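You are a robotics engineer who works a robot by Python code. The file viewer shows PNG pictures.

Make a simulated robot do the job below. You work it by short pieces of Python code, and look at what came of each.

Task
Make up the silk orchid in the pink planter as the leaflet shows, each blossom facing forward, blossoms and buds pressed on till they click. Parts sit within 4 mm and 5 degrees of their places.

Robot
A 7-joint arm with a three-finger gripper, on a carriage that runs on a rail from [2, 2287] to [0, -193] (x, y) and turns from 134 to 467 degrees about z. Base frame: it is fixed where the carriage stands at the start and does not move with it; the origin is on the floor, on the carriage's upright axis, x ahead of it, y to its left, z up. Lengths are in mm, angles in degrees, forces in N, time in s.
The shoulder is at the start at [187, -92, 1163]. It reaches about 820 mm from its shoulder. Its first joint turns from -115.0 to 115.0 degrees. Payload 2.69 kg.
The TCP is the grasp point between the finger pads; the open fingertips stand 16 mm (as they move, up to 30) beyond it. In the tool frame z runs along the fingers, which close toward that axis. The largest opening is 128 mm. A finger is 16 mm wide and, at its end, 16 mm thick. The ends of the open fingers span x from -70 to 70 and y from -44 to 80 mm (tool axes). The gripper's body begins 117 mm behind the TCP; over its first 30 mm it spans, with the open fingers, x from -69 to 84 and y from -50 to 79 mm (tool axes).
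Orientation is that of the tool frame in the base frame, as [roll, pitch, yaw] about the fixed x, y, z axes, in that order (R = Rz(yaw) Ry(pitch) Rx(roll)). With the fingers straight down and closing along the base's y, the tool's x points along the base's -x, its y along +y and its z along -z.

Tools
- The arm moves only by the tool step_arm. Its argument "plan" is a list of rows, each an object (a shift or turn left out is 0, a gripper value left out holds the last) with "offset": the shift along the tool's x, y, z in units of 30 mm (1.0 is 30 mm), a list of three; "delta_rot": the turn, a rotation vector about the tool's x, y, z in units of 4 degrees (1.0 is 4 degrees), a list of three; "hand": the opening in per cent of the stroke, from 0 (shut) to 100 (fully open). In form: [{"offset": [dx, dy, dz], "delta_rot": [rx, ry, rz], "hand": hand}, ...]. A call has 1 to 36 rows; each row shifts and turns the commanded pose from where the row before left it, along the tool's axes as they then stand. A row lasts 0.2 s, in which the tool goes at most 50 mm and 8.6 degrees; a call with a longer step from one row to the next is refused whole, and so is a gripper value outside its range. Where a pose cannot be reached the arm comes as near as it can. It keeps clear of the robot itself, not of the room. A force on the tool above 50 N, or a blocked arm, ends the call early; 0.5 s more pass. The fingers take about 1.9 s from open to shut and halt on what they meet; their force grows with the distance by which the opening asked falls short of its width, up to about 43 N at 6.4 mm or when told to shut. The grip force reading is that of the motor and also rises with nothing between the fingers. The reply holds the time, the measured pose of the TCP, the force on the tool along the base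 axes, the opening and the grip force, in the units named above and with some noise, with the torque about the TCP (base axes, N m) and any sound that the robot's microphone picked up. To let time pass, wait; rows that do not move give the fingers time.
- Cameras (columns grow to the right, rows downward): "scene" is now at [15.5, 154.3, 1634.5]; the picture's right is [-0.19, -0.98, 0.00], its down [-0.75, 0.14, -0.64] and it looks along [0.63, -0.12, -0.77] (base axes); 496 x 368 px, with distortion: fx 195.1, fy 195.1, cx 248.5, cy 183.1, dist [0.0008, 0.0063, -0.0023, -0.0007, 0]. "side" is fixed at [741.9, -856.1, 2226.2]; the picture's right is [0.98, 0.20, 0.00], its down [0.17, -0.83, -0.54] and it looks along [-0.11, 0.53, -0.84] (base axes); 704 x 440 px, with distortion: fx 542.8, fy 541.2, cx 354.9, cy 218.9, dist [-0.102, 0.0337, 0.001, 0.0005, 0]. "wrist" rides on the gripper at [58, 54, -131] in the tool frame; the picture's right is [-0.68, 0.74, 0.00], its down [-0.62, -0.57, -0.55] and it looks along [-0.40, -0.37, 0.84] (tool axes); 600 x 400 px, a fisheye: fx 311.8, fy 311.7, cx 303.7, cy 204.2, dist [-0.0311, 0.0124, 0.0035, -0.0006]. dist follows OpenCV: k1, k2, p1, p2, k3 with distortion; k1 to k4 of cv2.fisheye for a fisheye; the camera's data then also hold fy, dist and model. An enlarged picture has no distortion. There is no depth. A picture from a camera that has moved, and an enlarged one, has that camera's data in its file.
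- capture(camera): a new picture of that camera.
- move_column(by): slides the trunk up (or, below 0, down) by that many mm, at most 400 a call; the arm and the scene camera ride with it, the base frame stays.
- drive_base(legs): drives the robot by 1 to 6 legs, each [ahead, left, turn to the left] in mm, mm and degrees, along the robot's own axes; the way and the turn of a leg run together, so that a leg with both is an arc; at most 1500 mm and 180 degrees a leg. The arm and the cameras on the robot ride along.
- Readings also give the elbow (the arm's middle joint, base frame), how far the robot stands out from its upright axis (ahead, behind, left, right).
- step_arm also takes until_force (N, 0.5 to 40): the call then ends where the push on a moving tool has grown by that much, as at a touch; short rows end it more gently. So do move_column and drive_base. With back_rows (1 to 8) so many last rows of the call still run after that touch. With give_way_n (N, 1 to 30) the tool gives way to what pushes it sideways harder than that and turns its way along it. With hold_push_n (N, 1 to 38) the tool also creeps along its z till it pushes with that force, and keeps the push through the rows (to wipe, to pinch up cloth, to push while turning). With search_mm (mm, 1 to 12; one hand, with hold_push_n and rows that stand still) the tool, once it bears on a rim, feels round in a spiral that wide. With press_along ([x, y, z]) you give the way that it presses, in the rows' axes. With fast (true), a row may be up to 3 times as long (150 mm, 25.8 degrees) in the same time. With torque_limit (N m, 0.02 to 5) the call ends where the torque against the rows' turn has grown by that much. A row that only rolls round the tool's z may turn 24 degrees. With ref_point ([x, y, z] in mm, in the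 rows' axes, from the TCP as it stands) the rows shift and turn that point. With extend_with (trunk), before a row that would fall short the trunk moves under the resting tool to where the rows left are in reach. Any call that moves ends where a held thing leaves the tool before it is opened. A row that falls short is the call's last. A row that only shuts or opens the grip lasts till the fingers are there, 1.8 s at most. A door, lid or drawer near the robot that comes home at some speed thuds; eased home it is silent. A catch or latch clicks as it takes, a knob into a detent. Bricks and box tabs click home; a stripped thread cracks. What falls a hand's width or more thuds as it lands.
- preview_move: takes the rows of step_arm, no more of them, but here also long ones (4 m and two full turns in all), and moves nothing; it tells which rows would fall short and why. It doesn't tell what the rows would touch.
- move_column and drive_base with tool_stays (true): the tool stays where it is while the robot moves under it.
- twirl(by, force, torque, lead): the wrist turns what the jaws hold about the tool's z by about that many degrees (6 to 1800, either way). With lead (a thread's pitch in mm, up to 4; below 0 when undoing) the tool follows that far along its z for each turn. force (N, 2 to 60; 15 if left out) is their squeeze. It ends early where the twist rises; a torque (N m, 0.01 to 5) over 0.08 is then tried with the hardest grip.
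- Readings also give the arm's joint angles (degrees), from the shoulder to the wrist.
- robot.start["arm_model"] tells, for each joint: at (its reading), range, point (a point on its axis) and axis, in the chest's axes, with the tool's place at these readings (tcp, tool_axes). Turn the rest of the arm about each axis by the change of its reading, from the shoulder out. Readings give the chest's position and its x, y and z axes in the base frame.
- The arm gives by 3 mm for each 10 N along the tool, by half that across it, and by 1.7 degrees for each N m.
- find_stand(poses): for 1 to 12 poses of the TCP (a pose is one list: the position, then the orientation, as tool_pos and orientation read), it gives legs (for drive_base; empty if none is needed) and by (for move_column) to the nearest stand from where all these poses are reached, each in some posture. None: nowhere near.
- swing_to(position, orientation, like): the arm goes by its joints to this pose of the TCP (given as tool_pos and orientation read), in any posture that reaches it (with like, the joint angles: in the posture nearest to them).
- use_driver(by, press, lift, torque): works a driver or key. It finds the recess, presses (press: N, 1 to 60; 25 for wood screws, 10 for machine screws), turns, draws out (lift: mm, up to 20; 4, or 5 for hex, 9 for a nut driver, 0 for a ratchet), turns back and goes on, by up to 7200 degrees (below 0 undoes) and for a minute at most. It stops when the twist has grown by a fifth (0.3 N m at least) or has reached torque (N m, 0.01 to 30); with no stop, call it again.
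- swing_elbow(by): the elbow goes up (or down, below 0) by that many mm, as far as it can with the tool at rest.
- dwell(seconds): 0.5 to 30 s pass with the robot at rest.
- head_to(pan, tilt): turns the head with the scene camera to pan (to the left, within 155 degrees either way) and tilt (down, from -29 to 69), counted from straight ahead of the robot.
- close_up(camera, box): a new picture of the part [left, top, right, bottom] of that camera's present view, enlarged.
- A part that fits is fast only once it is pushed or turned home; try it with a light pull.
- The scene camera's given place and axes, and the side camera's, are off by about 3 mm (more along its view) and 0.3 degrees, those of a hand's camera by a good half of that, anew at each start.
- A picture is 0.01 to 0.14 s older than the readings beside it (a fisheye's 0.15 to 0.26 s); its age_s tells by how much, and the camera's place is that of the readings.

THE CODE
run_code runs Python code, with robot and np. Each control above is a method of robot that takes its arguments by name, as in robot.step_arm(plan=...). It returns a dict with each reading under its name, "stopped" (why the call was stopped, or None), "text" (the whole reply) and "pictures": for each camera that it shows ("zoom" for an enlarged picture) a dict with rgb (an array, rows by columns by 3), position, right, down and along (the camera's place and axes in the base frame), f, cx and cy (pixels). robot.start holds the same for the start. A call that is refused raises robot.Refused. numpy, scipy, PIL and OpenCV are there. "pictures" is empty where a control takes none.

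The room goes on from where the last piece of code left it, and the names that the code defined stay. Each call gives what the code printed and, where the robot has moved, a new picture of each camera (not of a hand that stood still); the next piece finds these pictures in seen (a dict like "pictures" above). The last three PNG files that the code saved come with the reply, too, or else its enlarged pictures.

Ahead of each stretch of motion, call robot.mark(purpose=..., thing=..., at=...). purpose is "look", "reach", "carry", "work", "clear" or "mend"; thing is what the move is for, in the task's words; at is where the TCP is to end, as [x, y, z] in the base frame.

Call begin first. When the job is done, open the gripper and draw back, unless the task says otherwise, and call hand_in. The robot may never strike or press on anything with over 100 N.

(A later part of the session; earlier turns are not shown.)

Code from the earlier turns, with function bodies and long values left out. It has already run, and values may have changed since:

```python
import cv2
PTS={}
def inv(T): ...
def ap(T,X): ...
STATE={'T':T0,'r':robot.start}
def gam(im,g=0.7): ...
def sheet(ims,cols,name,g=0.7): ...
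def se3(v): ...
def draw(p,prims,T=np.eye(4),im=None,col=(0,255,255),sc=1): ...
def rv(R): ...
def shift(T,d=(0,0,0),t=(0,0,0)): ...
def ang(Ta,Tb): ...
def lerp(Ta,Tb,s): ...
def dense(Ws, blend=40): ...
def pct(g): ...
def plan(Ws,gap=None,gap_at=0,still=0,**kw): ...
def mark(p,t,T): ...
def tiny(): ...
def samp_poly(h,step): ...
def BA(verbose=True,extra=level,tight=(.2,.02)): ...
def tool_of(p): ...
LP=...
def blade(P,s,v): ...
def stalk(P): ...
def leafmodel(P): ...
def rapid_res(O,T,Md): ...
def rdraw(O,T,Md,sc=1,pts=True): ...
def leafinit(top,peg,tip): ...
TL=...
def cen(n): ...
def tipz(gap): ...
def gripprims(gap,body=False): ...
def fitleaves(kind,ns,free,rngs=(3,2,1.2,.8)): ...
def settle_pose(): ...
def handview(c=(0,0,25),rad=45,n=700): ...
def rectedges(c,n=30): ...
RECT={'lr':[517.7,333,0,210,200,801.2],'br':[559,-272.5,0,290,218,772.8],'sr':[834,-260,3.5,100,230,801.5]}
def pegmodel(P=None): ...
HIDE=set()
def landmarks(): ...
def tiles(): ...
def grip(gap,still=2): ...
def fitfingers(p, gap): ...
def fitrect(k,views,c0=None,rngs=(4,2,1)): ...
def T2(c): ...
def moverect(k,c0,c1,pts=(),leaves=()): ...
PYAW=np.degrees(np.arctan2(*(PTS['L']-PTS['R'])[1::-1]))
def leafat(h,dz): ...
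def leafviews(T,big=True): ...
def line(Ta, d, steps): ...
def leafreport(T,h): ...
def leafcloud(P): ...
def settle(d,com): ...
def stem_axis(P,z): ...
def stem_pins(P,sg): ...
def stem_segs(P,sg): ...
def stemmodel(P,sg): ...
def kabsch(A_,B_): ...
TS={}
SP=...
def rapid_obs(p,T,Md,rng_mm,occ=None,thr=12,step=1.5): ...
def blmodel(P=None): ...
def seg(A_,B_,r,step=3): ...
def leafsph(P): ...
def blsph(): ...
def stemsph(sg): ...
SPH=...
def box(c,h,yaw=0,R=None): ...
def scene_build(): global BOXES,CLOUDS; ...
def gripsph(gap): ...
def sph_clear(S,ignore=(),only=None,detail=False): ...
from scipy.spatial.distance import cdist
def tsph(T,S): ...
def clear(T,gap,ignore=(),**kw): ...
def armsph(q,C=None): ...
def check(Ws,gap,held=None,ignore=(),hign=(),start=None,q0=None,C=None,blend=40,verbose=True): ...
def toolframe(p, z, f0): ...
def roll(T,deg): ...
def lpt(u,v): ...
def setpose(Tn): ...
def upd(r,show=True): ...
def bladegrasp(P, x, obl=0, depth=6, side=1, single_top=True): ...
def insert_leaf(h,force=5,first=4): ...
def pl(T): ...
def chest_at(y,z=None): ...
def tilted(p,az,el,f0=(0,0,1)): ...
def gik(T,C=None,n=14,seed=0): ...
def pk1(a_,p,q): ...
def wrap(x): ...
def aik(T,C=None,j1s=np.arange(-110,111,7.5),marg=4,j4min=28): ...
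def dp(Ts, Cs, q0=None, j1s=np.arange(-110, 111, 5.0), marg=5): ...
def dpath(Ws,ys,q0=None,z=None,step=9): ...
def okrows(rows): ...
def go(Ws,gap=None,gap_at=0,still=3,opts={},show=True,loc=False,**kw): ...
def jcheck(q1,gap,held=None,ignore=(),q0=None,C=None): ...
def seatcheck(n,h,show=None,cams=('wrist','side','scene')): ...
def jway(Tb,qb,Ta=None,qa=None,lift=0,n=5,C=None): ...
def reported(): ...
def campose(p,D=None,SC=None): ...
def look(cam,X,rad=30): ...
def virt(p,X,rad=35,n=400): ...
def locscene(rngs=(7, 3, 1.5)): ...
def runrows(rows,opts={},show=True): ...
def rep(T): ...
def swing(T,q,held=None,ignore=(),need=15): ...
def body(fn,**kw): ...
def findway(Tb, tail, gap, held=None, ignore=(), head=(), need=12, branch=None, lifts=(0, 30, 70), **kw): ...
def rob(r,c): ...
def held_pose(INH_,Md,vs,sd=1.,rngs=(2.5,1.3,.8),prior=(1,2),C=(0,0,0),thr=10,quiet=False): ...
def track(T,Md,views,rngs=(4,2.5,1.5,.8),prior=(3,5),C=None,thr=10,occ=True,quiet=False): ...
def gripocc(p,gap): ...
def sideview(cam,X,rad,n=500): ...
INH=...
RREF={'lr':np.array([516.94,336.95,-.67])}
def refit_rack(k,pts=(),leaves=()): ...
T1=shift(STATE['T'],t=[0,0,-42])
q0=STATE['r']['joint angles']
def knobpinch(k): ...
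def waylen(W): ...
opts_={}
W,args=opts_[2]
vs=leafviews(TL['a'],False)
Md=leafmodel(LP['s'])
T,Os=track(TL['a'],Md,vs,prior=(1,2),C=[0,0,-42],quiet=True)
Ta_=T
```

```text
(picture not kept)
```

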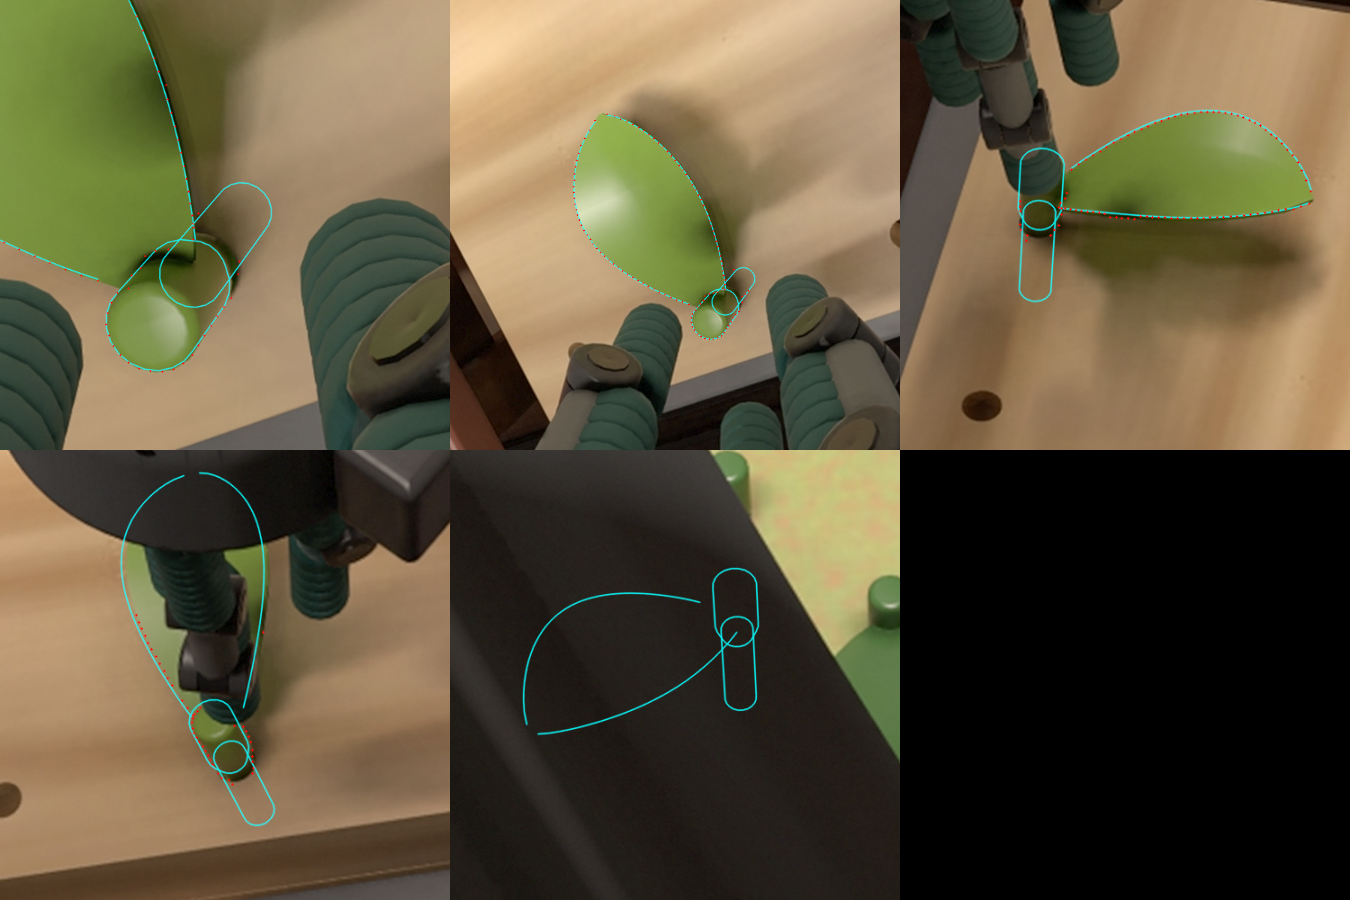

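```python
TL['a']=Ta_
for k in (2,1,0):
    G=TL['a']@knobpinch(k);P=shift(G,[0,0,28])
    print(k,round(ang(STATE['T'],P)),[(round(m),q.round(0).tolist()) for m,q in aik(G)[:2]])
    print('   ',okrows(plan([P,G],v=14,w=5)))
    print('   ',okrows(plan([G],v=14,w=5)))
print(STATE['r']['text'])
```

```text
2 19 [(13, [-95.0, 71.0, 63.0, 79.0, -10.0, 48.0, 159.0]), (10, [-88.0, 62.0, 60.0, 86.0, -8.0, 42.0, 162.0])]
    (True, 'every row is in reach')
    (True, 'every row is in reach')
1 134 [(59, [10.0, -67.0, 62.0, 83.0, -6.0, 44.0, 71.0]), (58, [2.0, -58.0, 59.0, 89.0, -4.0, 39.0, 71.0])]
    (True, 'every row is in reach')
    (True, 'every row is in reach')
0 107 [(59, [10.0, -67.0, 62.0, 83.0, -6.0, 44.0, -49.0]), (58, [2.0, -58.0, 59.0, 89.0, -4.0, 39.0, -49.0])]
    (False, 'would fall short: row 5, 6, 7, 8, 9, 10, 11, 12, 13, 14, 15, 16 (row 5: joint 7 at its end (1 is at the shoulder); short by 2.0 mm and 4.0 degrees; another posture of the arm reaches the last pose; with extend_with the robot looks for a place from which the rows are in reach)')
    (False, 'would fall short: row 6, 7, 8 (row 6: joint 7 at its end (1 is at the shoulder); short by 2.0 mm and 3.0 degrees; another posture of the arm reaches the last pose; with extend_with the robot looks for a place from which the rows are in reach)')
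time_s: 131.7
tool_pos: [439.4, 311.5, 901.9]
orientation: [-171.4, -7.8, 16.1]
force: [-0.2, -0.1, 0.1]
ft_torque: [0.03, -0.01, 0.02]
finger_gap: 28.2
gripper_force: 0.0
joint angles: [-37.6, 2.4, 36.0, 131.3, 64.0, 7.2, 131.4]
elbow: [346.8, 212.3, 1395.5]
out of reach, approached as far as the arm can: row 23 (row 23: the arm can't take that pose from this posture; short by 8.0 mm and 5.0 degrees)
joints allow a turn about the tool's z of: [30.0, -360.0]
trunk travel left (down, up): [-799.0, 191.0]
robot x, y, heading: [4.6, -3.9, -0.1]
stands out: [525.0, 218.0, 2495.0, 406.0]
chest position: [-1.2, 2.7, 1183.9]
chest axes: [[1.0, -0.003, 0.0002], [0.003, 1.0, -0.0002], [-0.0002, 0.0002, 1.0]]
head pan, tilt: [-10.8, 50.1]
at 132 s; pictures: scene, wrist, side
```

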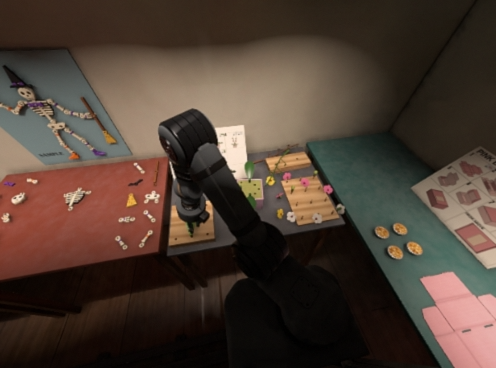

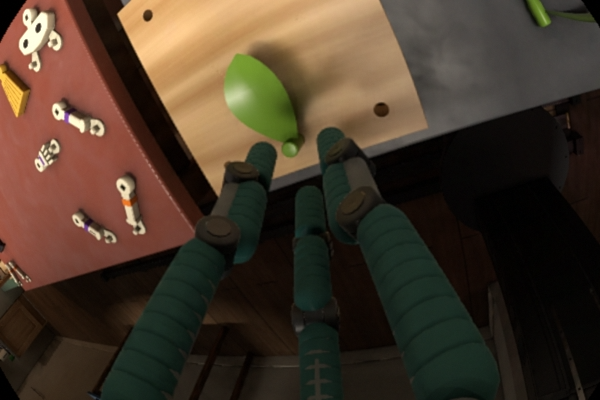

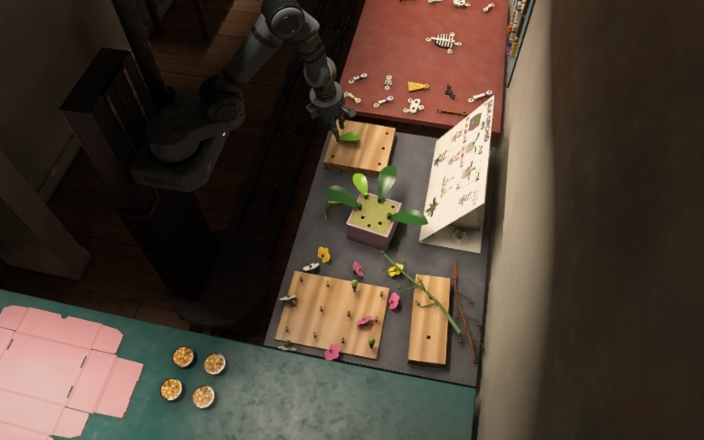

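```python
G=TL['a']@knobpinch(2);P=shift(G,[0,0,26])
Pl=leafat('FL',0)@knobpinch(2);print(Pl[:3,3],[(round(m),q.round(0).tolist()) for m,q in aik(Pl)[:2]], ang(G,Pl))
scene_build();print(clear(shift(Pl,[0,0,-35.6]),28,('a',)),clear(G,28,('a',)))
go([P],loc=True,v=14,w=4)
vs=leafviews(TL['a'],False)
T,Os=track(TL['a'],Md,vs,prior=(1,2),C=[0,0,-42],quiet=True)
print(T[:3,3]-TL['a'][:3,3],np.degrees(rv(T[:3,:3]@TL['a'][:3,:3].T)));TL['a']=T
sheet([cv2.resize(rdraw(O,T,Md),(450,450)) for O in Os],2,'a.png')
print(inv(STATE['T'])@T@knobpinch(2))
```

```text
[664.51  68.58 921.04] [(53, [-5.0, -2.0, 54.0, 77.0, -15.0, 58.0, 106.0]), (52, [-12.0, 8.0, 54.0, 76.0, -16.0, 58.0, 103.0])] 35.11614567271065
(np.float64(3.2218839880005703), 'planter', np.int64(11)) (np.float64(8.15352975415026), 'lr', np.int64(19))
t 133.7 pos [431.8, 339.4, 866.7] F [0.05, 0.13, -0.3] M [0.01, -0.03, 0.01] gap 28.2 gf 0.0 q [-51, 16, 49, 109, -1, 29, 172] 
   seen: shift [-2.03  1.49 -0.32] [0.03 0.18 0.23] sd [0.37 0.23 0.31] n 101 / 101 lr:77 lr4:24
   pose [430.57 340.11 865.73] err [-2.27  1.6  -0.14] [0.26 0.18 0.27]
[-0.32 -0.03 -0.46] [-0.38 -0.84 -0.65]
[[ 1.   -0.02  0.01  2.2 ]
 [ 0.02  1.    0.02  3.17]
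 [-0.01 -0.02  1.   26.22]
 [ 0.    0.    0.    1.  ]]
at 134 s; pictures: scene, wrist, side, z.png, a.png
```

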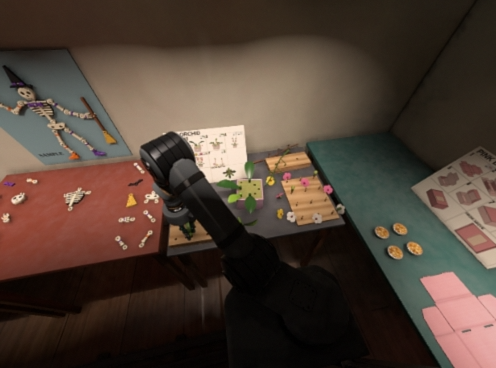

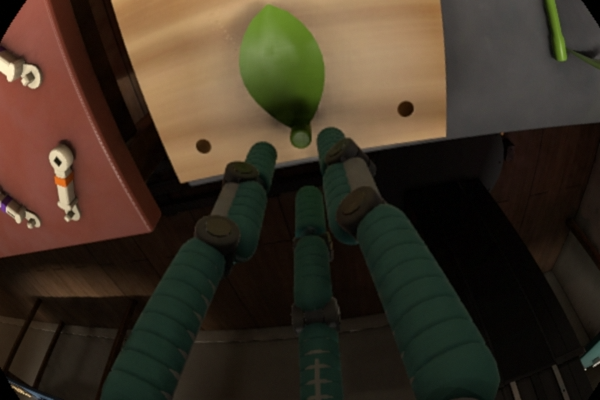

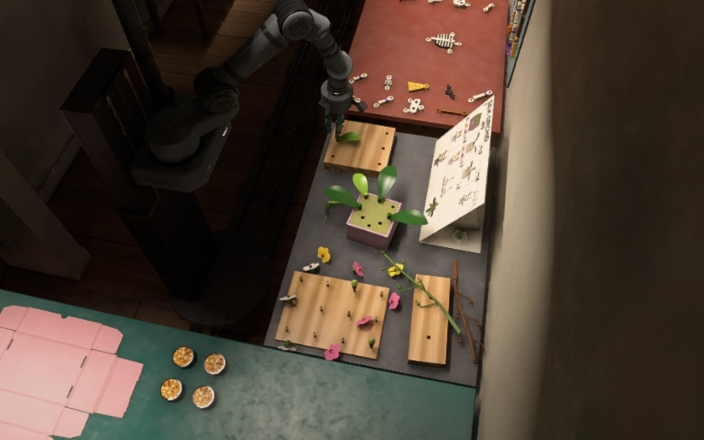

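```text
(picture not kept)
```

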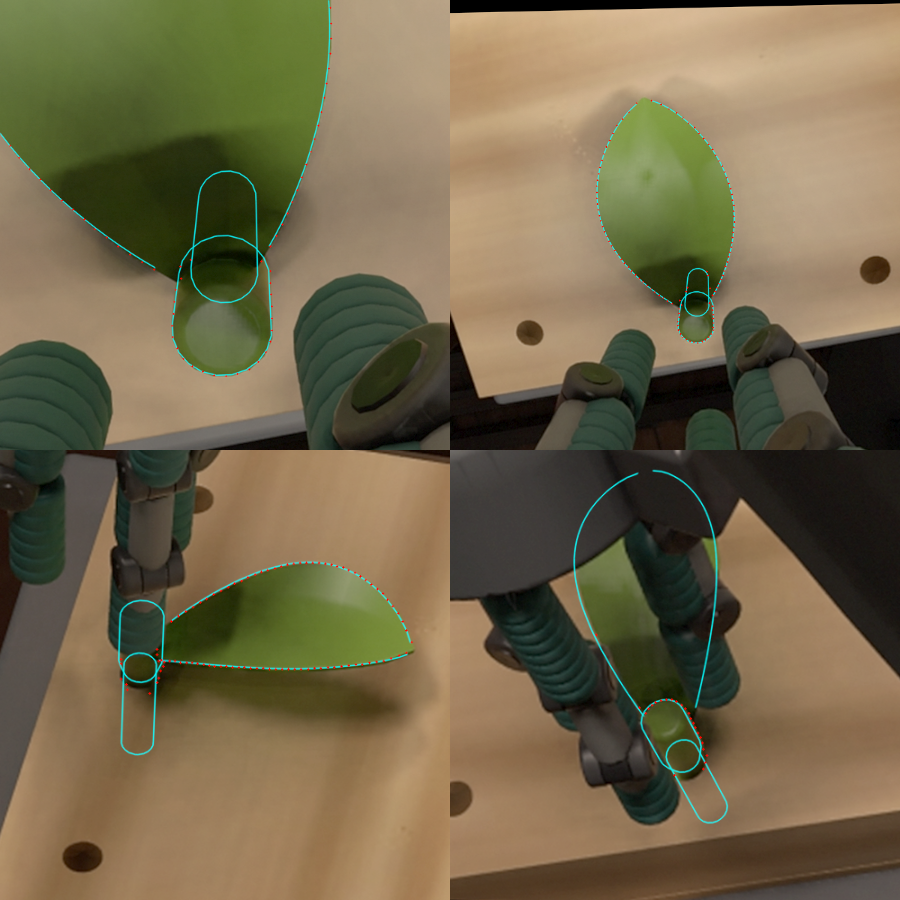

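```python
G=TL['a']@knobpinch(2);G[:3,:3]=STATE['T'][:3,:3]
print(clear(G,28,('a',)))
go([shift(G,[0,0,14]),G],v=8,still=1,blend=8)
mark('carry','small leaf',leafat('FL',-35.6)@knobpinch(2))
grip(9)
INH=inv(STATE['T'])@TL['a'];print(INH[:3,3])
```

```text
(np.float64(7.478237055604995), 'lr', np.int64(19))
t 135.2 pos [434.0, 338.6, 840.3] F [0.0, -0.3, -1.1] M [-0.03, 0.01, 0.0] gap 28.2 gf 0.1 q [-51, 16, 53, 107, 1, 25, 172] 
   pose [432.9  338.73 839.39] err [0.57 0.11 0.06] [ 0.13 -0.04 -0.03]
t 136.5 pos [434.3, 338.6, 840.2] F [0.23, -1.11, -0.08] M [-0.09, -0.02, -0.01] gap 16.7 gf 42.9 q [-52, 16, 53, 107, 0, 26, 172] 
[ 5.06  3.37 12.33]
at 137 s; pictures: scene, wrist, side, z.png
```

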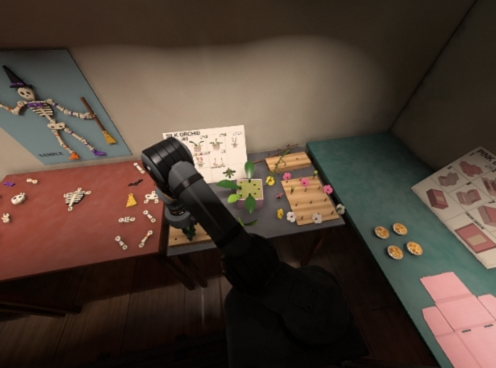

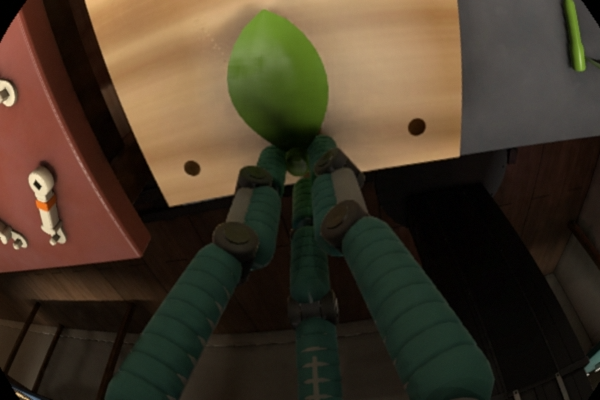

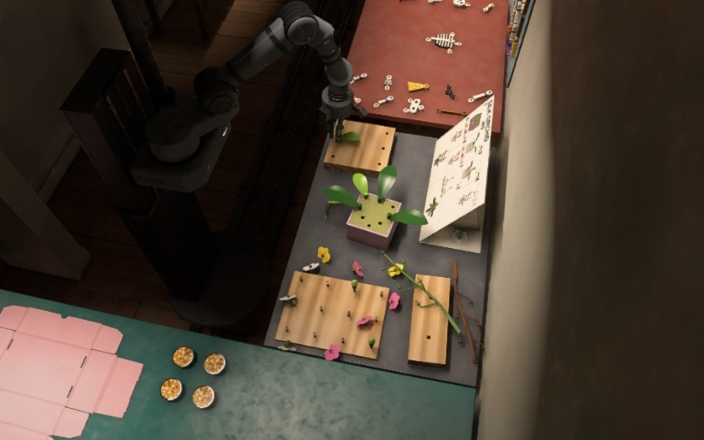

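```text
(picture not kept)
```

```python
held=tsph(INH,SPH['s'])
Tb=leafat('FL',11)@inv(INH);up=shift(STATE['T'],[0,0,55])
Wc=[up,shift(lerp(up,Tb,.45),[0,0,60]),shift(Tb,[0,0,35]),Tb]
check(Wc,17,held,ignore=('a',),blend=40)
print(okrows(plan(Wc,v=[14,32,30,14],blend=[12,80,25])),waylen(Wc))
```

```text
leg 0 {'hand': (8.8, 'lr', 0.0), 'held': (-23.7, 'lr', 0.12)}
  leg 1 {'held': (26.7, 'lr', 1.0)}
  leg 2 {'held': (3.7, 'B', 2.53)}
  leg 3 {'hand': (31.3, 'A', 4.0), 'held': (7.6, 'planter', 4.0)}
  ik err 0.1 q [-21.  19.  55.  71. -18.  65.  98.]
(True, 'every row is in reach') (449, 36)
at 137 s; pictures: scene, wrist, side
```

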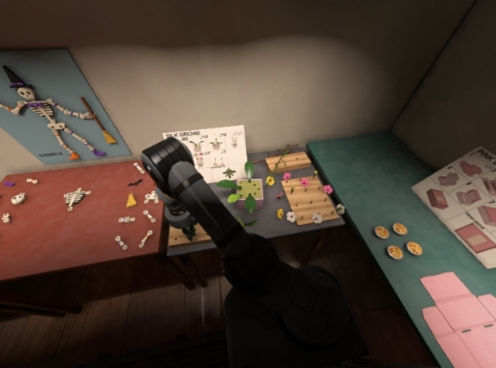

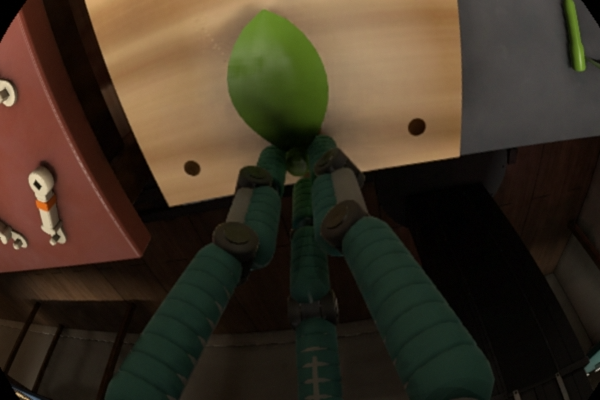

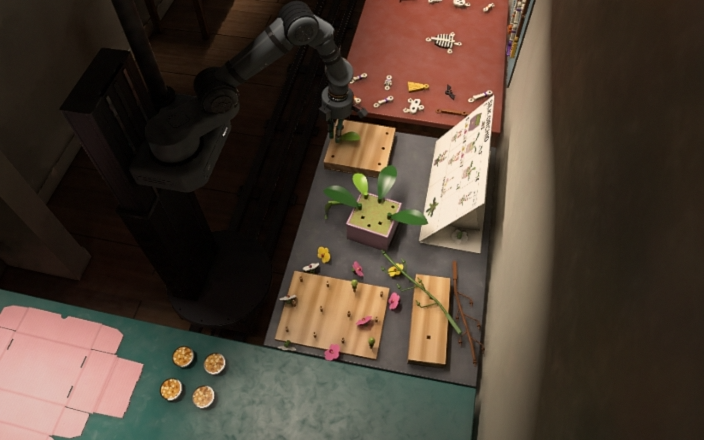

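```python
Wc=[up,shift(lerp(up,Tb,.45),[0,0,85]),shift(Tb,[0,0,50]),Tb]
check(Wc,17,held,ignore=('a',),blend=40)
go(Wc,v=[14,32,30,16],blend=[12,80,30],loc=True)
vs=leafviews(STATE['T']@INH,False)
INH,ims=held_pose(INH,Md,vs,C=[0,0,-12])
leafreport(STATE['T']@INH,'FL')
sheet([cv2.resize(i,(450,450)) for i in ims],2,'a.png')
```

```text
leg 0 {'hand': (8.8, 'lr', 0.0), 'held': (-23.7, 'lr', 0.12)}
  leg 1 {'held': (32.3, 'lr', 1.07)}
  leg 2 {'held': (22.0, 'B', 2.5)}
  leg 3 {'hand': (31.3, 'A', 4.0), 'held': (7.6, 'planter', 4.0)}
  ik err 0.1 q [-21.  19.  55.  71. -18.  65.  98.]
t 141.6 pos [668.6, 69.1, 931.9] F [0.07, -0.07, 0.15] M [0.04, 0.0, -0.03] gap 16.7 gf 43.1 q [-14, 11, 54, 72, -17, 64, 100] 
   seen: shift [ 0.27 -0.05 -0.75] [ 0.03 -0.28  0.  ] sd [0.14 0.17 0.09] n 445 / 474 br:96 lr:170 lr1:22 lr2:22 lr3:21 lr4:23 sr:91
   pose [666.21  69.42 931.74] err [ 1.1   0.26 -0.73] [ 0.12 -0.39 -0.  ]
   held: in hand [ 0.37  0.53  1.09  0.5  -0.84 -1.24] hand [ 0.73  0.33  0.07  0.02  0.02 -0.02] sd [0.1  0.11 0.18 0.3  0.25 0.23 0.19 0.18 0.32] med 0.52 277
FL top-hole [ 1.69  1.27 70.92] tip depth -11.338364932643913 rot err [ 1.03 -0.78 -1.22]
at 142 s; pictures: scene, wrist, side, z.png, a.png
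```

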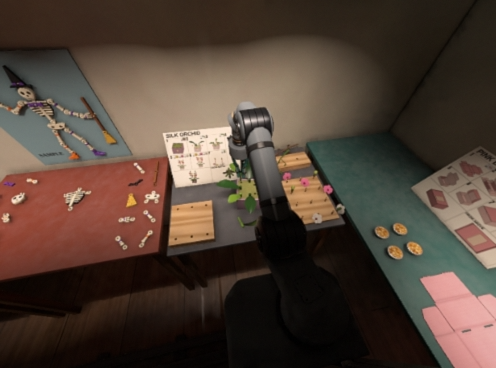

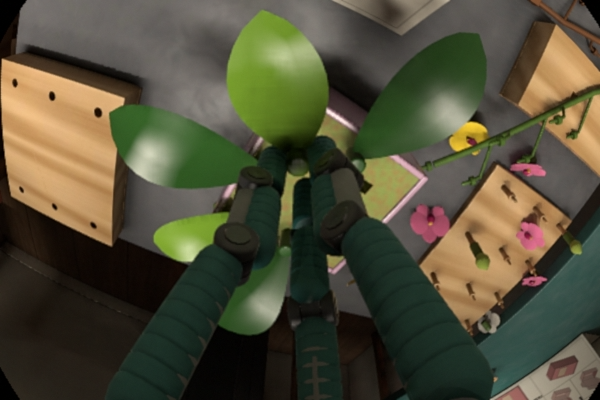

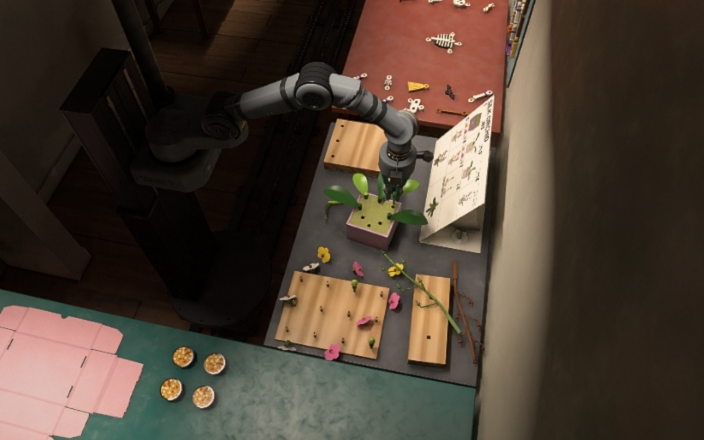

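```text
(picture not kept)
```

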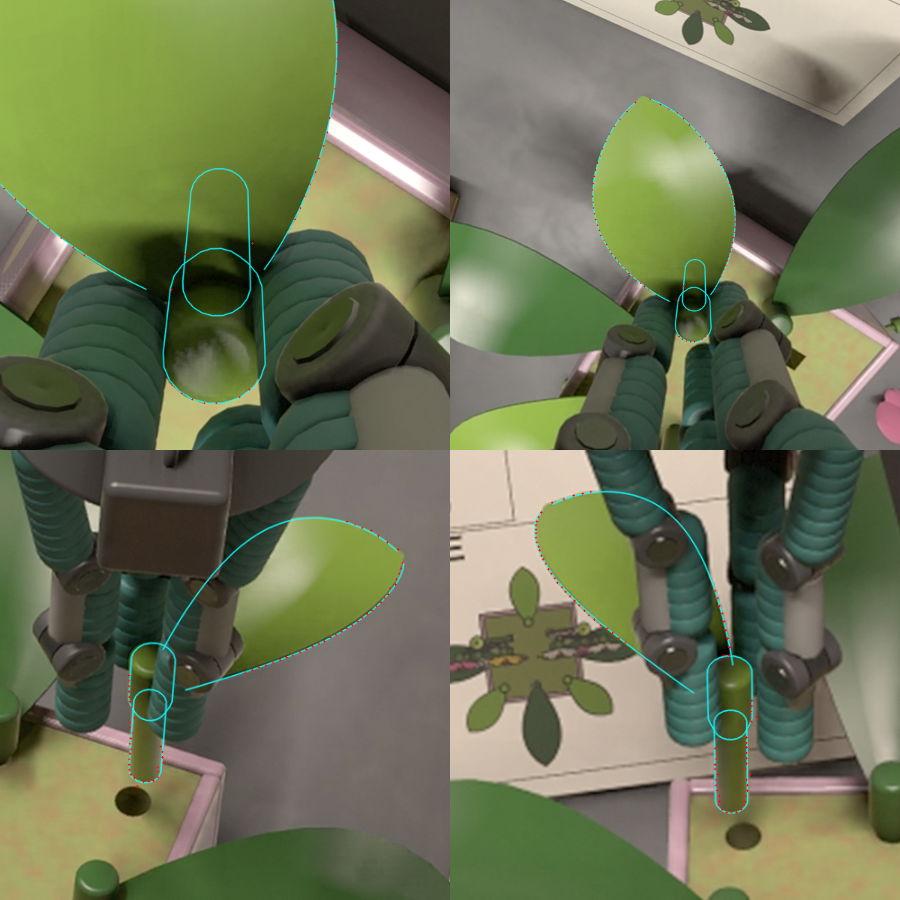

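```python
mark('work','small leaf',leafat('FL',-35.6)@inv(INH))
insert_leaf('FL');HIDE.add('FL')
sheet(seatcheck('a','FL'),3,'a.png')
```

```text
t 146.6 pos [667.4, 67.5, 885.6] F [1.7, 2.0, 0.8] M [0.09, -0.08, 0.01] gap 16.7 gf 43.0 q [-14, 11, 61, 71, -16, 58, 101] 
STOPPED stopped in row 22: the force on the tool changed by as much as was ask
depth 35.71734730437049
FL top-hole [ 1.29 -0.44 23.94] tip depth 35.63115638319357 rot err [0.51 1.6  0.06]
at 147 s; pictures: scene, wrist, side, z.png, a.png
```

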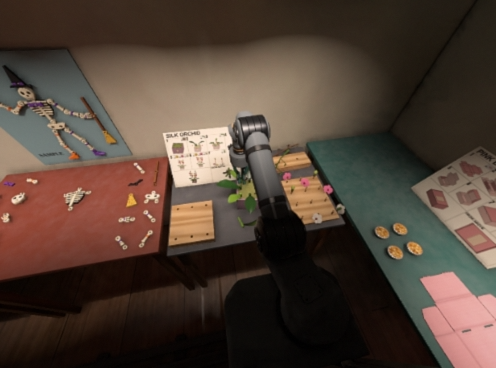

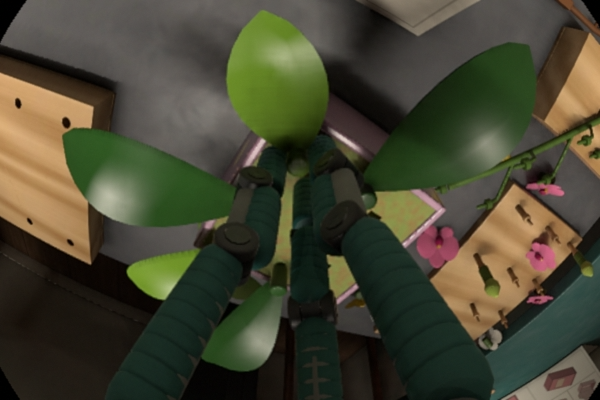

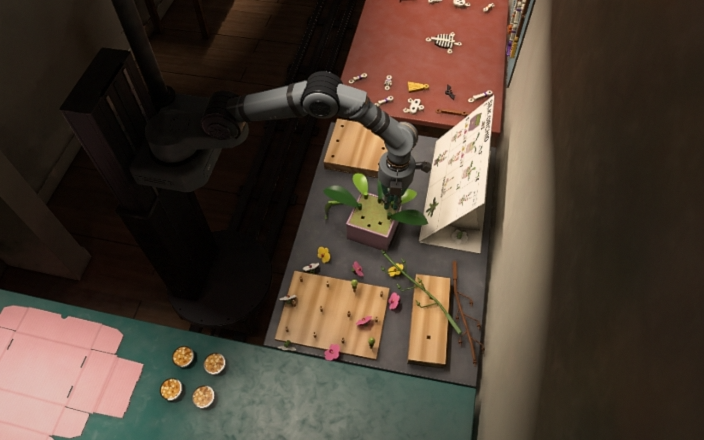

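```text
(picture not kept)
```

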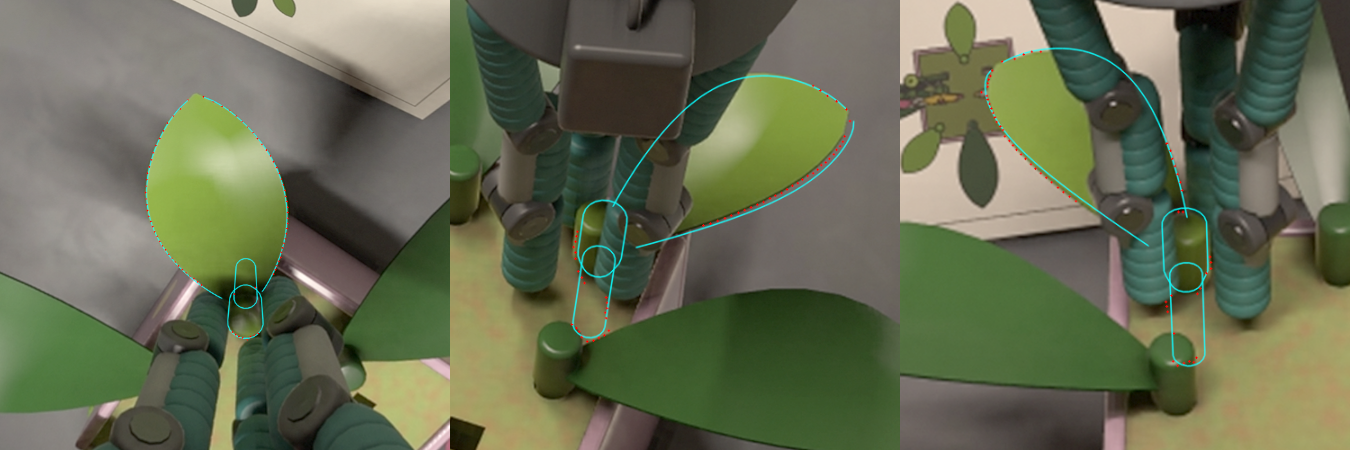

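```python
TL['a']=leafat('FL',-35.6);TL['b']=leafat('FR',-35.6);scene_build()
print(np.round(TL['c'],2));print(np.round(leafat('B',-35.6),2))
res=[]
for x in (40,45,50,55,60):
  for obl in (30,45,55,65,75):
    for dep in (2,4,6):
      for side in (1,-1):
        for st in (True,False):
            g=bladegrasp(LP['s'],x,obl,dep,side,st);G=TL['c']@g
            if G[2,2]>-.1: continue
            c1=clear(G,30,('c',))[:2];c2=clear(leafat('B',-35.6)@g,30,('c',))[:2]
            if min(c1[0],c2[0])>0: res.append((round(min(c1[0],c2[0]),1),x,obl,dep,side,st,round(c1[0],1),c1[1],round(c2[0],1),c2[1],G[:3,2].round(2),(leafat('B',0)@g)[:3,2].round(2)))
for r in sorted(res,key=lambda r:-r[0])[:25]: print(r)
sheet([draw(v,[]) if False else gam(v['rgb']) for v in [sideview('side',ap(TL['c'],[30,0,-20]),90),sideview('scene',ap(TL['c'],[30,0,-20]),90)]],2,'a.png')
```

```text
[[  0.26  -0.04  -0.97 458.13]
 [ -0.91   0.32  -0.26 100.37]
 [  0.32   0.95   0.04 769.32]
 [  0.     0.     0.     1.  ]]
[[ -0.17   0.98   0.   611.16]
 [ -0.98  -0.17   0.    -8.57]
 [  0.     0.     1.   873.44]
 [  0.     0.     0.     1.  ]]
(np.float64(11.4), 55, 45, 2, 1, False, np.float64(11.4), 'table', np.float64(13.0), 'stem_g', array([-0.12,  0.43, -0.9 ]), array([-0.57,  0.82, -0.03]))
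(np.float64(9.7), 55, 45, 4, 1, False, np.float64(9.7), 'table', np.float64(12.8), 'stem_g', array([-0.12,  0.43, -0.9 ]), array([-0.57,  0.82, -0.03]))
(np.float64(9.4), 50, 45, 2, 1, False, np.float64(9.4), 'table', np.float64(20.7), 'stem_g', array([-0.04,  0.44, -0.9 ]), array([-0.58,  0.81, -0.11]))
(np.float64(7.9), 55, 45, 6, 1, False, np.float64(7.9), 'table', np.float64(12.7), 'stem_g', array([-0.12,  0.43, -0.9 ]), array([-0.57,  0.82, -0.03]))
(np.float64(7.9), 55, 55, 2, 1, False, np.float64(7.9), 'table', np.float64(18.5), 'stem_g', array([-0.15,  0.57, -0.81]), array([-0.42,  0.9 , -0.04]))
(np.float64(7.6), 50, 45, 4, 1, False, np.float64(7.6), 'table', np.float64(20.4), 'stem_g', array([-0.04,  0.44, -0.9 ]), array([-0.58,  0.81, -0.11]))
(np.float64(7.3), 45, 45, 2, 1, False, np.float64(7.3), 'table', np.float64(25.1), 'stem_g', array([ 0.02,  0.44, -0.9 ]), array([-0.58,  0.8 , -0.17]))
(np.float64(7.2), 55, 55, 2, 1, True, np.float64(7.2), 'table', np.float64(21.8), 'U2', array([-0.15,  0.57, -0.81]), array([-0.42,  0.9 , -0.04]))
(np.float64(6.3), 55, 55, 4, 1, False, np.float64(6.3), 'table', np.float64(17.9), 'stem_g', array([-0.15,  0.57, -0.81]), array([-0.42,  0.9 , -0.04]))
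(np.float64(6.0), 50, 55, 2, 1, True, np.float64(6.0), 'table', np.float64(20.6), 'planter', array([-0.06,  0.59, -0.81]), array([-0.43,  0.9 , -0.13]))
(np.float64(5.8), 50, 45, 6, 1, False, np.float64(5.8), 'table', np.float64(20.2), 'stem_g', array([-0.04,  0.44, -0.9 ]), array([-0.58,  0.81, -0.11]))
(np.float64(5.8), 50, 55, 2, 1, False, np.float64(5.8), 'table', np.float64(27.8), 'stem_g', array([-0.06,  0.59, -0.81]), array([-0.43,  0.9 , -0.13]))
(np.float64(5.5), 45, 45, 4, 1, False, np.float64(5.5), 'table', np.float64(24.6), 'planter', array([ 0.02,  0.44, -0.9 ]), array([-0.58,  0.8 , -0.17]))
(np.float64(5.5), 55, 55, 4, 1, True, np.float64(5.5), 'table', np.float64(21.5), 'U2', array([-0.15,  0.57, -0.81]), array([-0.42,  0.9 , -0.04]))
(np.float64(5.1), 40, 45, 2, 1, False, np.float64(5.1), 'table', np.float64(22.5), 'planter', array([ 0.08,  0.44, -0.89]), array([-0.58,  0.78, -0.23]))
(np.float64(5.1), 60, 45, 2, 1, False, np.float64(11.1), 'C', np.float64(5.1), 'stem_g', array([-0.19,  0.4 , -0.89]), array([-0.57,  0.82,  0.04]))
(np.float64(5.1), 60, 45, 6, 1, False, np.float64(9.9), 'table', np.float64(5.1), 'stem_g', array([-0.19,  0.4 , -0.89]), array([-0.57,  0.82,  0.04]))
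(np.float64(5.0), 60, 45, 4, 1, False, np.float64(10.9), 'C', np.float64(5.0), 'stem_g', array([-0.19,  0.4 , -0.89]), array([-0.57,  0.82,  0.04]))
(np.float64(4.7), 45, 55, 2, 1, True, np.float64(4.7), 'table', np.float64(16.8), 'planter', array([ 0.02,  0.59, -0.81]), array([-0.43,  0.88, -0.2 ]))
(np.float64(4.7), 55, 55, 6, 1, False, np.float64(4.7), 'table', np.float64(17.3), 'stem_g', array([-0.15,  0.57, -0.81]), array([-0.42,  0.9 , -0.04]))
(np.float64(4.7), 55, 65, 2, 1, False, np.float64(4.7), 'table', np.float64(12.1), 'U2', array([-0.17,  0.7 , -0.69]), array([-0.26,  0.96, -0.04]))
(np.float64(4.7), 60, 55, 2, 1, False, np.float64(9.9), 'table', np.float64(4.7), 'U2', array([-0.23,  0.55, -0.8 ]), array([-0.42,  0.9 ,  0.05]))
(np.float64(4.4), 50, 55, 4, 1, True, np.float64(4.4), 'table', np.float64(19.1), 'planter', array([-0.06,  0.59, -0.81]), array([-0.43,  0.9 , -0.13]))
(np.float64(4.4), 60, 55, 4, 1, False, np.float64(8.3), 'table', np.float64(4.4), 'U2', array([-0.23,  0.55, -0.8 ]), array([-0.42,  0.9 ,  0.05]))
(np.float64(4.2), 50, 55, 4, 1, False, np.float64(4.2), 'table', np.float64(27.1), 'stem_g', array([-0.06,  0.59, -0.81]), array([-0.43,  0.9 , -0.13]))
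at 147 s; pictures: a.png
```

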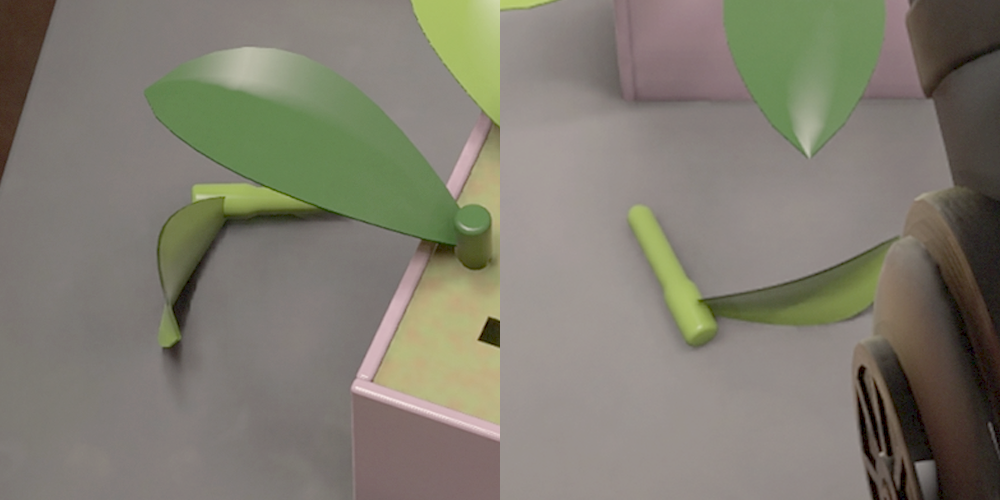

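```python
for obl,x in ((55,50),(60,52),(65,52)):
  g=bladegrasp(LP['s'],x,obl,2,1,False);G=TL['c']@g;Pl=leafat('B',-35.6)@g;Ph=leafat('B',12)@g
  print(obl,x,clear(G,30,('c',))[:2],clear(Pl,30,('c',))[:2],'wrist',ap(Pl,[0,0,-280]).round())
  for y in (0,-100,-150,-185):
    for z in (1183,1100,1000,940):
        C=chest_at(y,z);o=[]
        for T in (G,Pl,Ph):
            S=aik(T,C);o.append([round(max([m for m,q in S if q[5]*sg>0],default=0)) for sg in (1,-1)])
        if max(o[1])>0: print('   ',y,z,o)
```

```text
55 50 (np.float64(5.8166310634564296), 'table') (np.float64(27.759597916540294), 'stem_g') wrist [ 733. -332.  927.]
60 52 (np.float64(5.014494410956604), 'table') (np.float64(27.60954719992337), 'peg30') wrist [ 708. -345.  919.]
    -185 1000 [[46, 46], [9, 9], [10, 10]]
    -185 940 [[46, 46], [9, 9], [4, 4]]
65 52 (np.float64(3.4947206545873994), 'table') (np.float64(25.501780735300947), 'peg30') wrist [ 682. -353.  920.]
    -150 1000 [[46, 46], [19, 19], [19, 19]]
    -150 940 [[46, 46], [18, 18], [15, 15]]
    -185 1100 [[49, 41], [6, 6], [23, 23]]
    -185 1000 [[48, 48], [28, 28], [27, 27]]
    -185 940 [[49, 49], [26, 26], [23, 23]]
at 147 s; pictures: none, as the robot has not moved
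```

```python
SG={'g':-1,'n':1};SH={'g':'SL','n':'SR'}
def stemat(n,dz=-35.6): p=PTS[SH[n]];return se3([p[0],p[1],p[2]+dz,0,0,PYAW+90])
def stemline(n,z):
    zs=[0,SP['zb'],SP['zm'],SP['z2'],SP['zt']];ys=np.array([0,0,SP['ym'],SP['y2'],SP['yt']])*SG[n]
    p=np.array([0,np.interp(z,zs,ys),z]);t=np.array([0,np.interp(z+8,zs,ys)-np.interp(z-8,zs,ys),16]);return p,t/np.linalg.norm(t)
def stemgrasp(n,z,phi,obl,side,depth=12):
    # hand comes from azimuth phi about the stem (0 = its front), obl toward its tip; depth: fingertips past the axis
    p,t=stemline(n,z);ex=np.array([1.,0,0]);ey=np.cross(t,ex);u=np.cos(np.radians(phi))*ex+np.sin(np.radians(phi))*ey
    f=np.cos(np.radians(obl))*u+np.sin(np.radians(obl))*t;y=side*np.cross(t,u)
    return toolframe(p-y*(3.9 if z>66 else 4.3)+f*(28-depth),-f,y)
def selfclear(n,g,gap,z):
    S=SPH[n];p,t=stemline(n,z);d=S[:,:3]-p;al=d@t;off=np.linalg.norm(d-np.outer(al,t),axis=1);S=S[~((off<4)&(np.abs(al)<32))]
    F=tsph(g,gripsph(gap));return (cdist(F[:,:3],S[:,:3])-F[:,3:4]-S[:,3]).min()
import time;t0=time.time()
TLc=TL['c'].copy();TL['c']=leafat('B',-35.6);scene_build()
RS={}
for n in 'gn':
    out=[]
    for z in (50,85,130,138,205,212,285):
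        for phi in range(-180,180,15):
            for obl in (-15,0,15,30,45):
                g=stemgrasp(n,z,phi,obl,1);G=TS[n]@g
                if G[2,2]>-.3 or ap(G,[0,0,-280])[0]>725: continue
                for side in (1,-1):
                    dep=7+13.4*np.tan(np.radians(abs(obl)));g=stemgrasp(n,z,phi,obl,side,dep);G=TS[n]@g;Pl=stemat(n)@g
                    if ap(Pl,[0,0,-280])[0]>725: continue
                    c1=clear(G,30,('stem_'+n,))[:2]
                    if c1[0]<1: continue
                    c2=clear(Pl,30,('stem_g','stem_n'))[:2];c3=selfclear(n,g,30,z)
                    if min(c2[0],c3)>1: out.append((round(min(c1[0],c2[0],c3),1),z,phi,obl,side,round(c1[0],1),c1[1],round(c2[0],1),c2[1],round(c3,1),ap(G,[0,0,-280]).round().tolist(),ap(Pl,[0,0,-280]).round().tolist()))
    RS[n]=sorted(out,key=lambda r:-r[0]);print(n,len(out))
    for r in RS[n][:22]: print('  ',*r)
TL['c']=TLc;scene_build();print(time.time()-t0)
```

```text
g 0
n 1
   3.6 285 -135 -15 1 6.0 sr 114.5 c 3.6 [719.0, -270.0, 975.0] [717.0, -216.0, 1050.0]
0.6143531799316406
at 147 s; pictures: none, as the robot has not moved
```

```python
print(RECT['sr'])
for n in 'gn':
    print(n,[(z,ap(TS[n],stemline(n,z)[0]).round().tolist()) for z in (0,30,65,85,130,168,205,240,285,320)])
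    print({i:ap(TS[n],p).round().tolist() for i,p in stem_pins(SP,SG[n]).items()})
vs=[sideview('side',[800,-170,800],230,900),sideview('scene',[800,-170,800],230,900)]
sheet([gam(v['rgb']) for v in vs],2,'a.png')
```

```text
[ 830.8  -243.03    3.58  100.    260.    801.62]
g [(0, [920.0, -277.0, 806.0]), (30, [900.0, -255.0, 807.0]), (65, [876.0, -229.0, 809.0]), (85, [862.0, -214.0, 810.0]), (130, [828.0, -185.0, 809.0]), (168, [797.0, -162.0, 807.0]), (205, [765.0, -140.0, 804.0]), (240, [735.0, -120.0, 802.0]), (285, [699.0, -92.0, 800.0]), (320, [672.0, -69.0, 799.0])]
{1: [792.0, -210.0, 807.0], 2: [786.0, -149.0, 828.0], 3: [730.0, -167.0, 802.0], 4: [730.0, -97.0, 829.0], 5: [675.0, -118.0, 802.0], 6: [666.0, -63.0, 799.0]}
n [(0, [883.0, -33.0, 767.0]), (30, [886.0, -63.0, 770.0]), (65, [890.0, -97.0, 773.0]), (85, [892.0, -117.0, 775.0]), (130, [903.0, -161.0, 780.0]), (168, [916.0, -197.0, 784.0]), (205, [929.0, -233.0, 789.0]), (240, [942.0, -266.0, 793.0]), (285, [956.0, -309.0, 799.0]), (320, [965.0, -343.0, 803.0])]
{1: [946.0, -163.0, 767.0], 2: [910.0, -217.0, 767.0], 3: [972.0, -233.0, 776.0], 4: [925.0, -292.0, 775.0], 5: [988.0, -304.0, 784.0], 6: [966.0, -352.0, 804.0]}
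at 147 s; pictures: a.png
```

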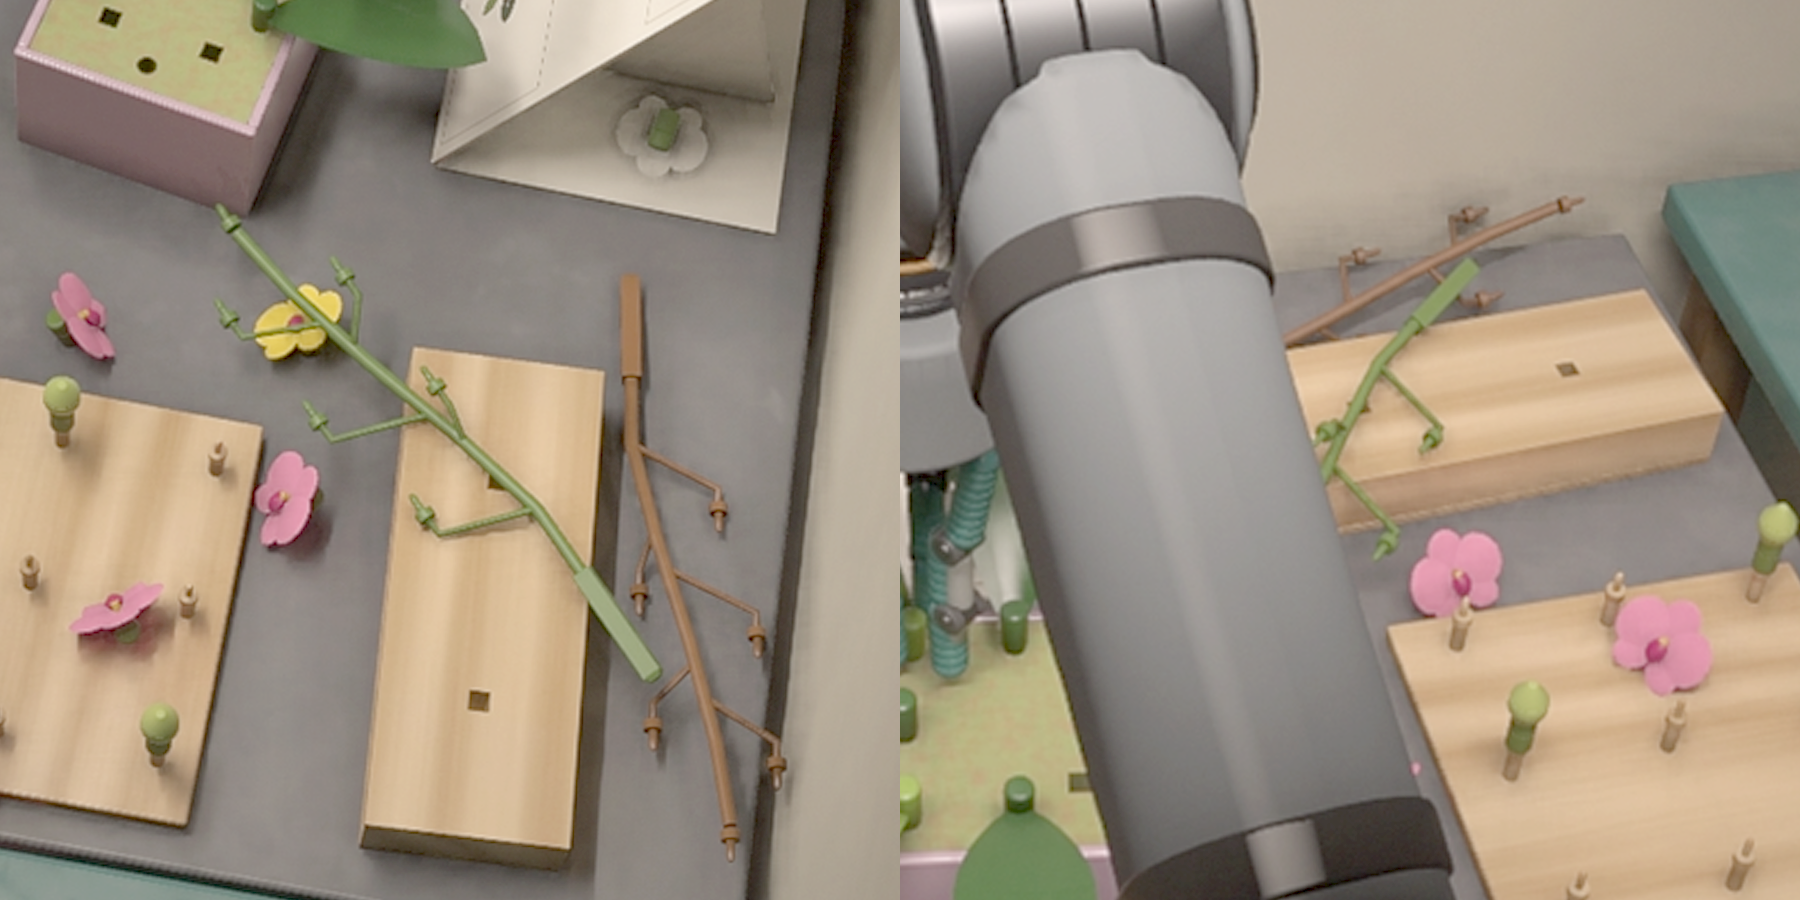

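```python
TL['c']=leafat('B',-35.6);scene_build();t0=time.time()
def selfclear(n,g,gap,z):
    S=SPH[n];ax=np.array([stemline(n,zz)[0] for zz in S[:,2]]);off=np.linalg.norm(S[:,:3]-ax,axis=1);S=S[~((off<1.5)&(np.abs(S[:,2]-z)<45)&(S[:,2]<318))]
    F=tsph(g,gripsph(gap));return (cdist(F[:,:3],S[:,:3])-F[:,3:4]-S[:,3]).min()
for n in 'gn':
    out=[]
    for z in (40,85,128,134,200,206,212,280,288):
        for phi in range(-180,180,10):
            for obl in (-20,-10,0,10,20,30,40):
                g=stemgrasp(n,z,phi,obl,1);G=TS[n]@g
                if G[2,2]>-.3 or ap(G,[0,0,-280])[0]>730: continue
                for side in (1,-1):
                    dep=7+13.4*np.tan(np.radians(abs(obl)));g=stemgrasp(n,z,phi,obl,side,dep);G=TS[n]@g;Pl=stemat(n)@g
                    if ap(Pl,[0,0,-280])[0]>730: continue
                    c1=clear(G,26,('stem_'+n,))[:2]
                    if c1[0]<0: continue
                    c2=clear(Pl,26,('stem_g','stem_n'))[:2];c3=selfclear(n,g,26,z)
                    if min(c2[0],c3)>0: out.append((round(min(c1[0],c2[0],c3),1),z,phi,obl,side,round(c1[0],1),c1[1],round(c2[0],1),c2[1],round(c3,1),ap(G,[0,0,-280]).round().tolist(),ap(Pl,[0,0,-280]).round().tolist()))
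    RS[n]=sorted(out,key=lambda r:-r[0]);print(n,len(out))
    for z in sorted({r[1] for r in out}):
        for r in [r for r in RS[n] if r[1]==z][:6]: print('  ',*r)
TL['c']=TLc;scene_build();print(time.time()-t0)
```

```text
g 5
   2.0 280 0 0 -1 6.1 Y2 113.2 tentprop2 2.0 [613.0, -194.0, 1069.0] [730.0, 297.0, 1094.0]
   0.9 280 10 20 -1 3.9 Y2 172.3 leaflet 0.9 [571.0, -86.0, 1065.0] [691.0, 275.0, 1201.0]
   3.3 288 10 20 -1 8.8 c 175.4 leaflet 3.3 [565.0, -81.0, 1065.0] [692.0, 275.0, 1209.0]
   0.9 288 10 10 -1 10.4 Y2 160.2 B 0.9 [600.0, -116.0, 1081.0] [686.0, 292.0, 1161.0]
   0.6 288 50 10 -1 0.6 A 164.6 B 0.6 [730.0, 37.0, 1068.0] [499.0, 220.0, 1184.0]
n 0
2.1395163536071777
at 147 s; pictures: none, as the robot has not moved
```

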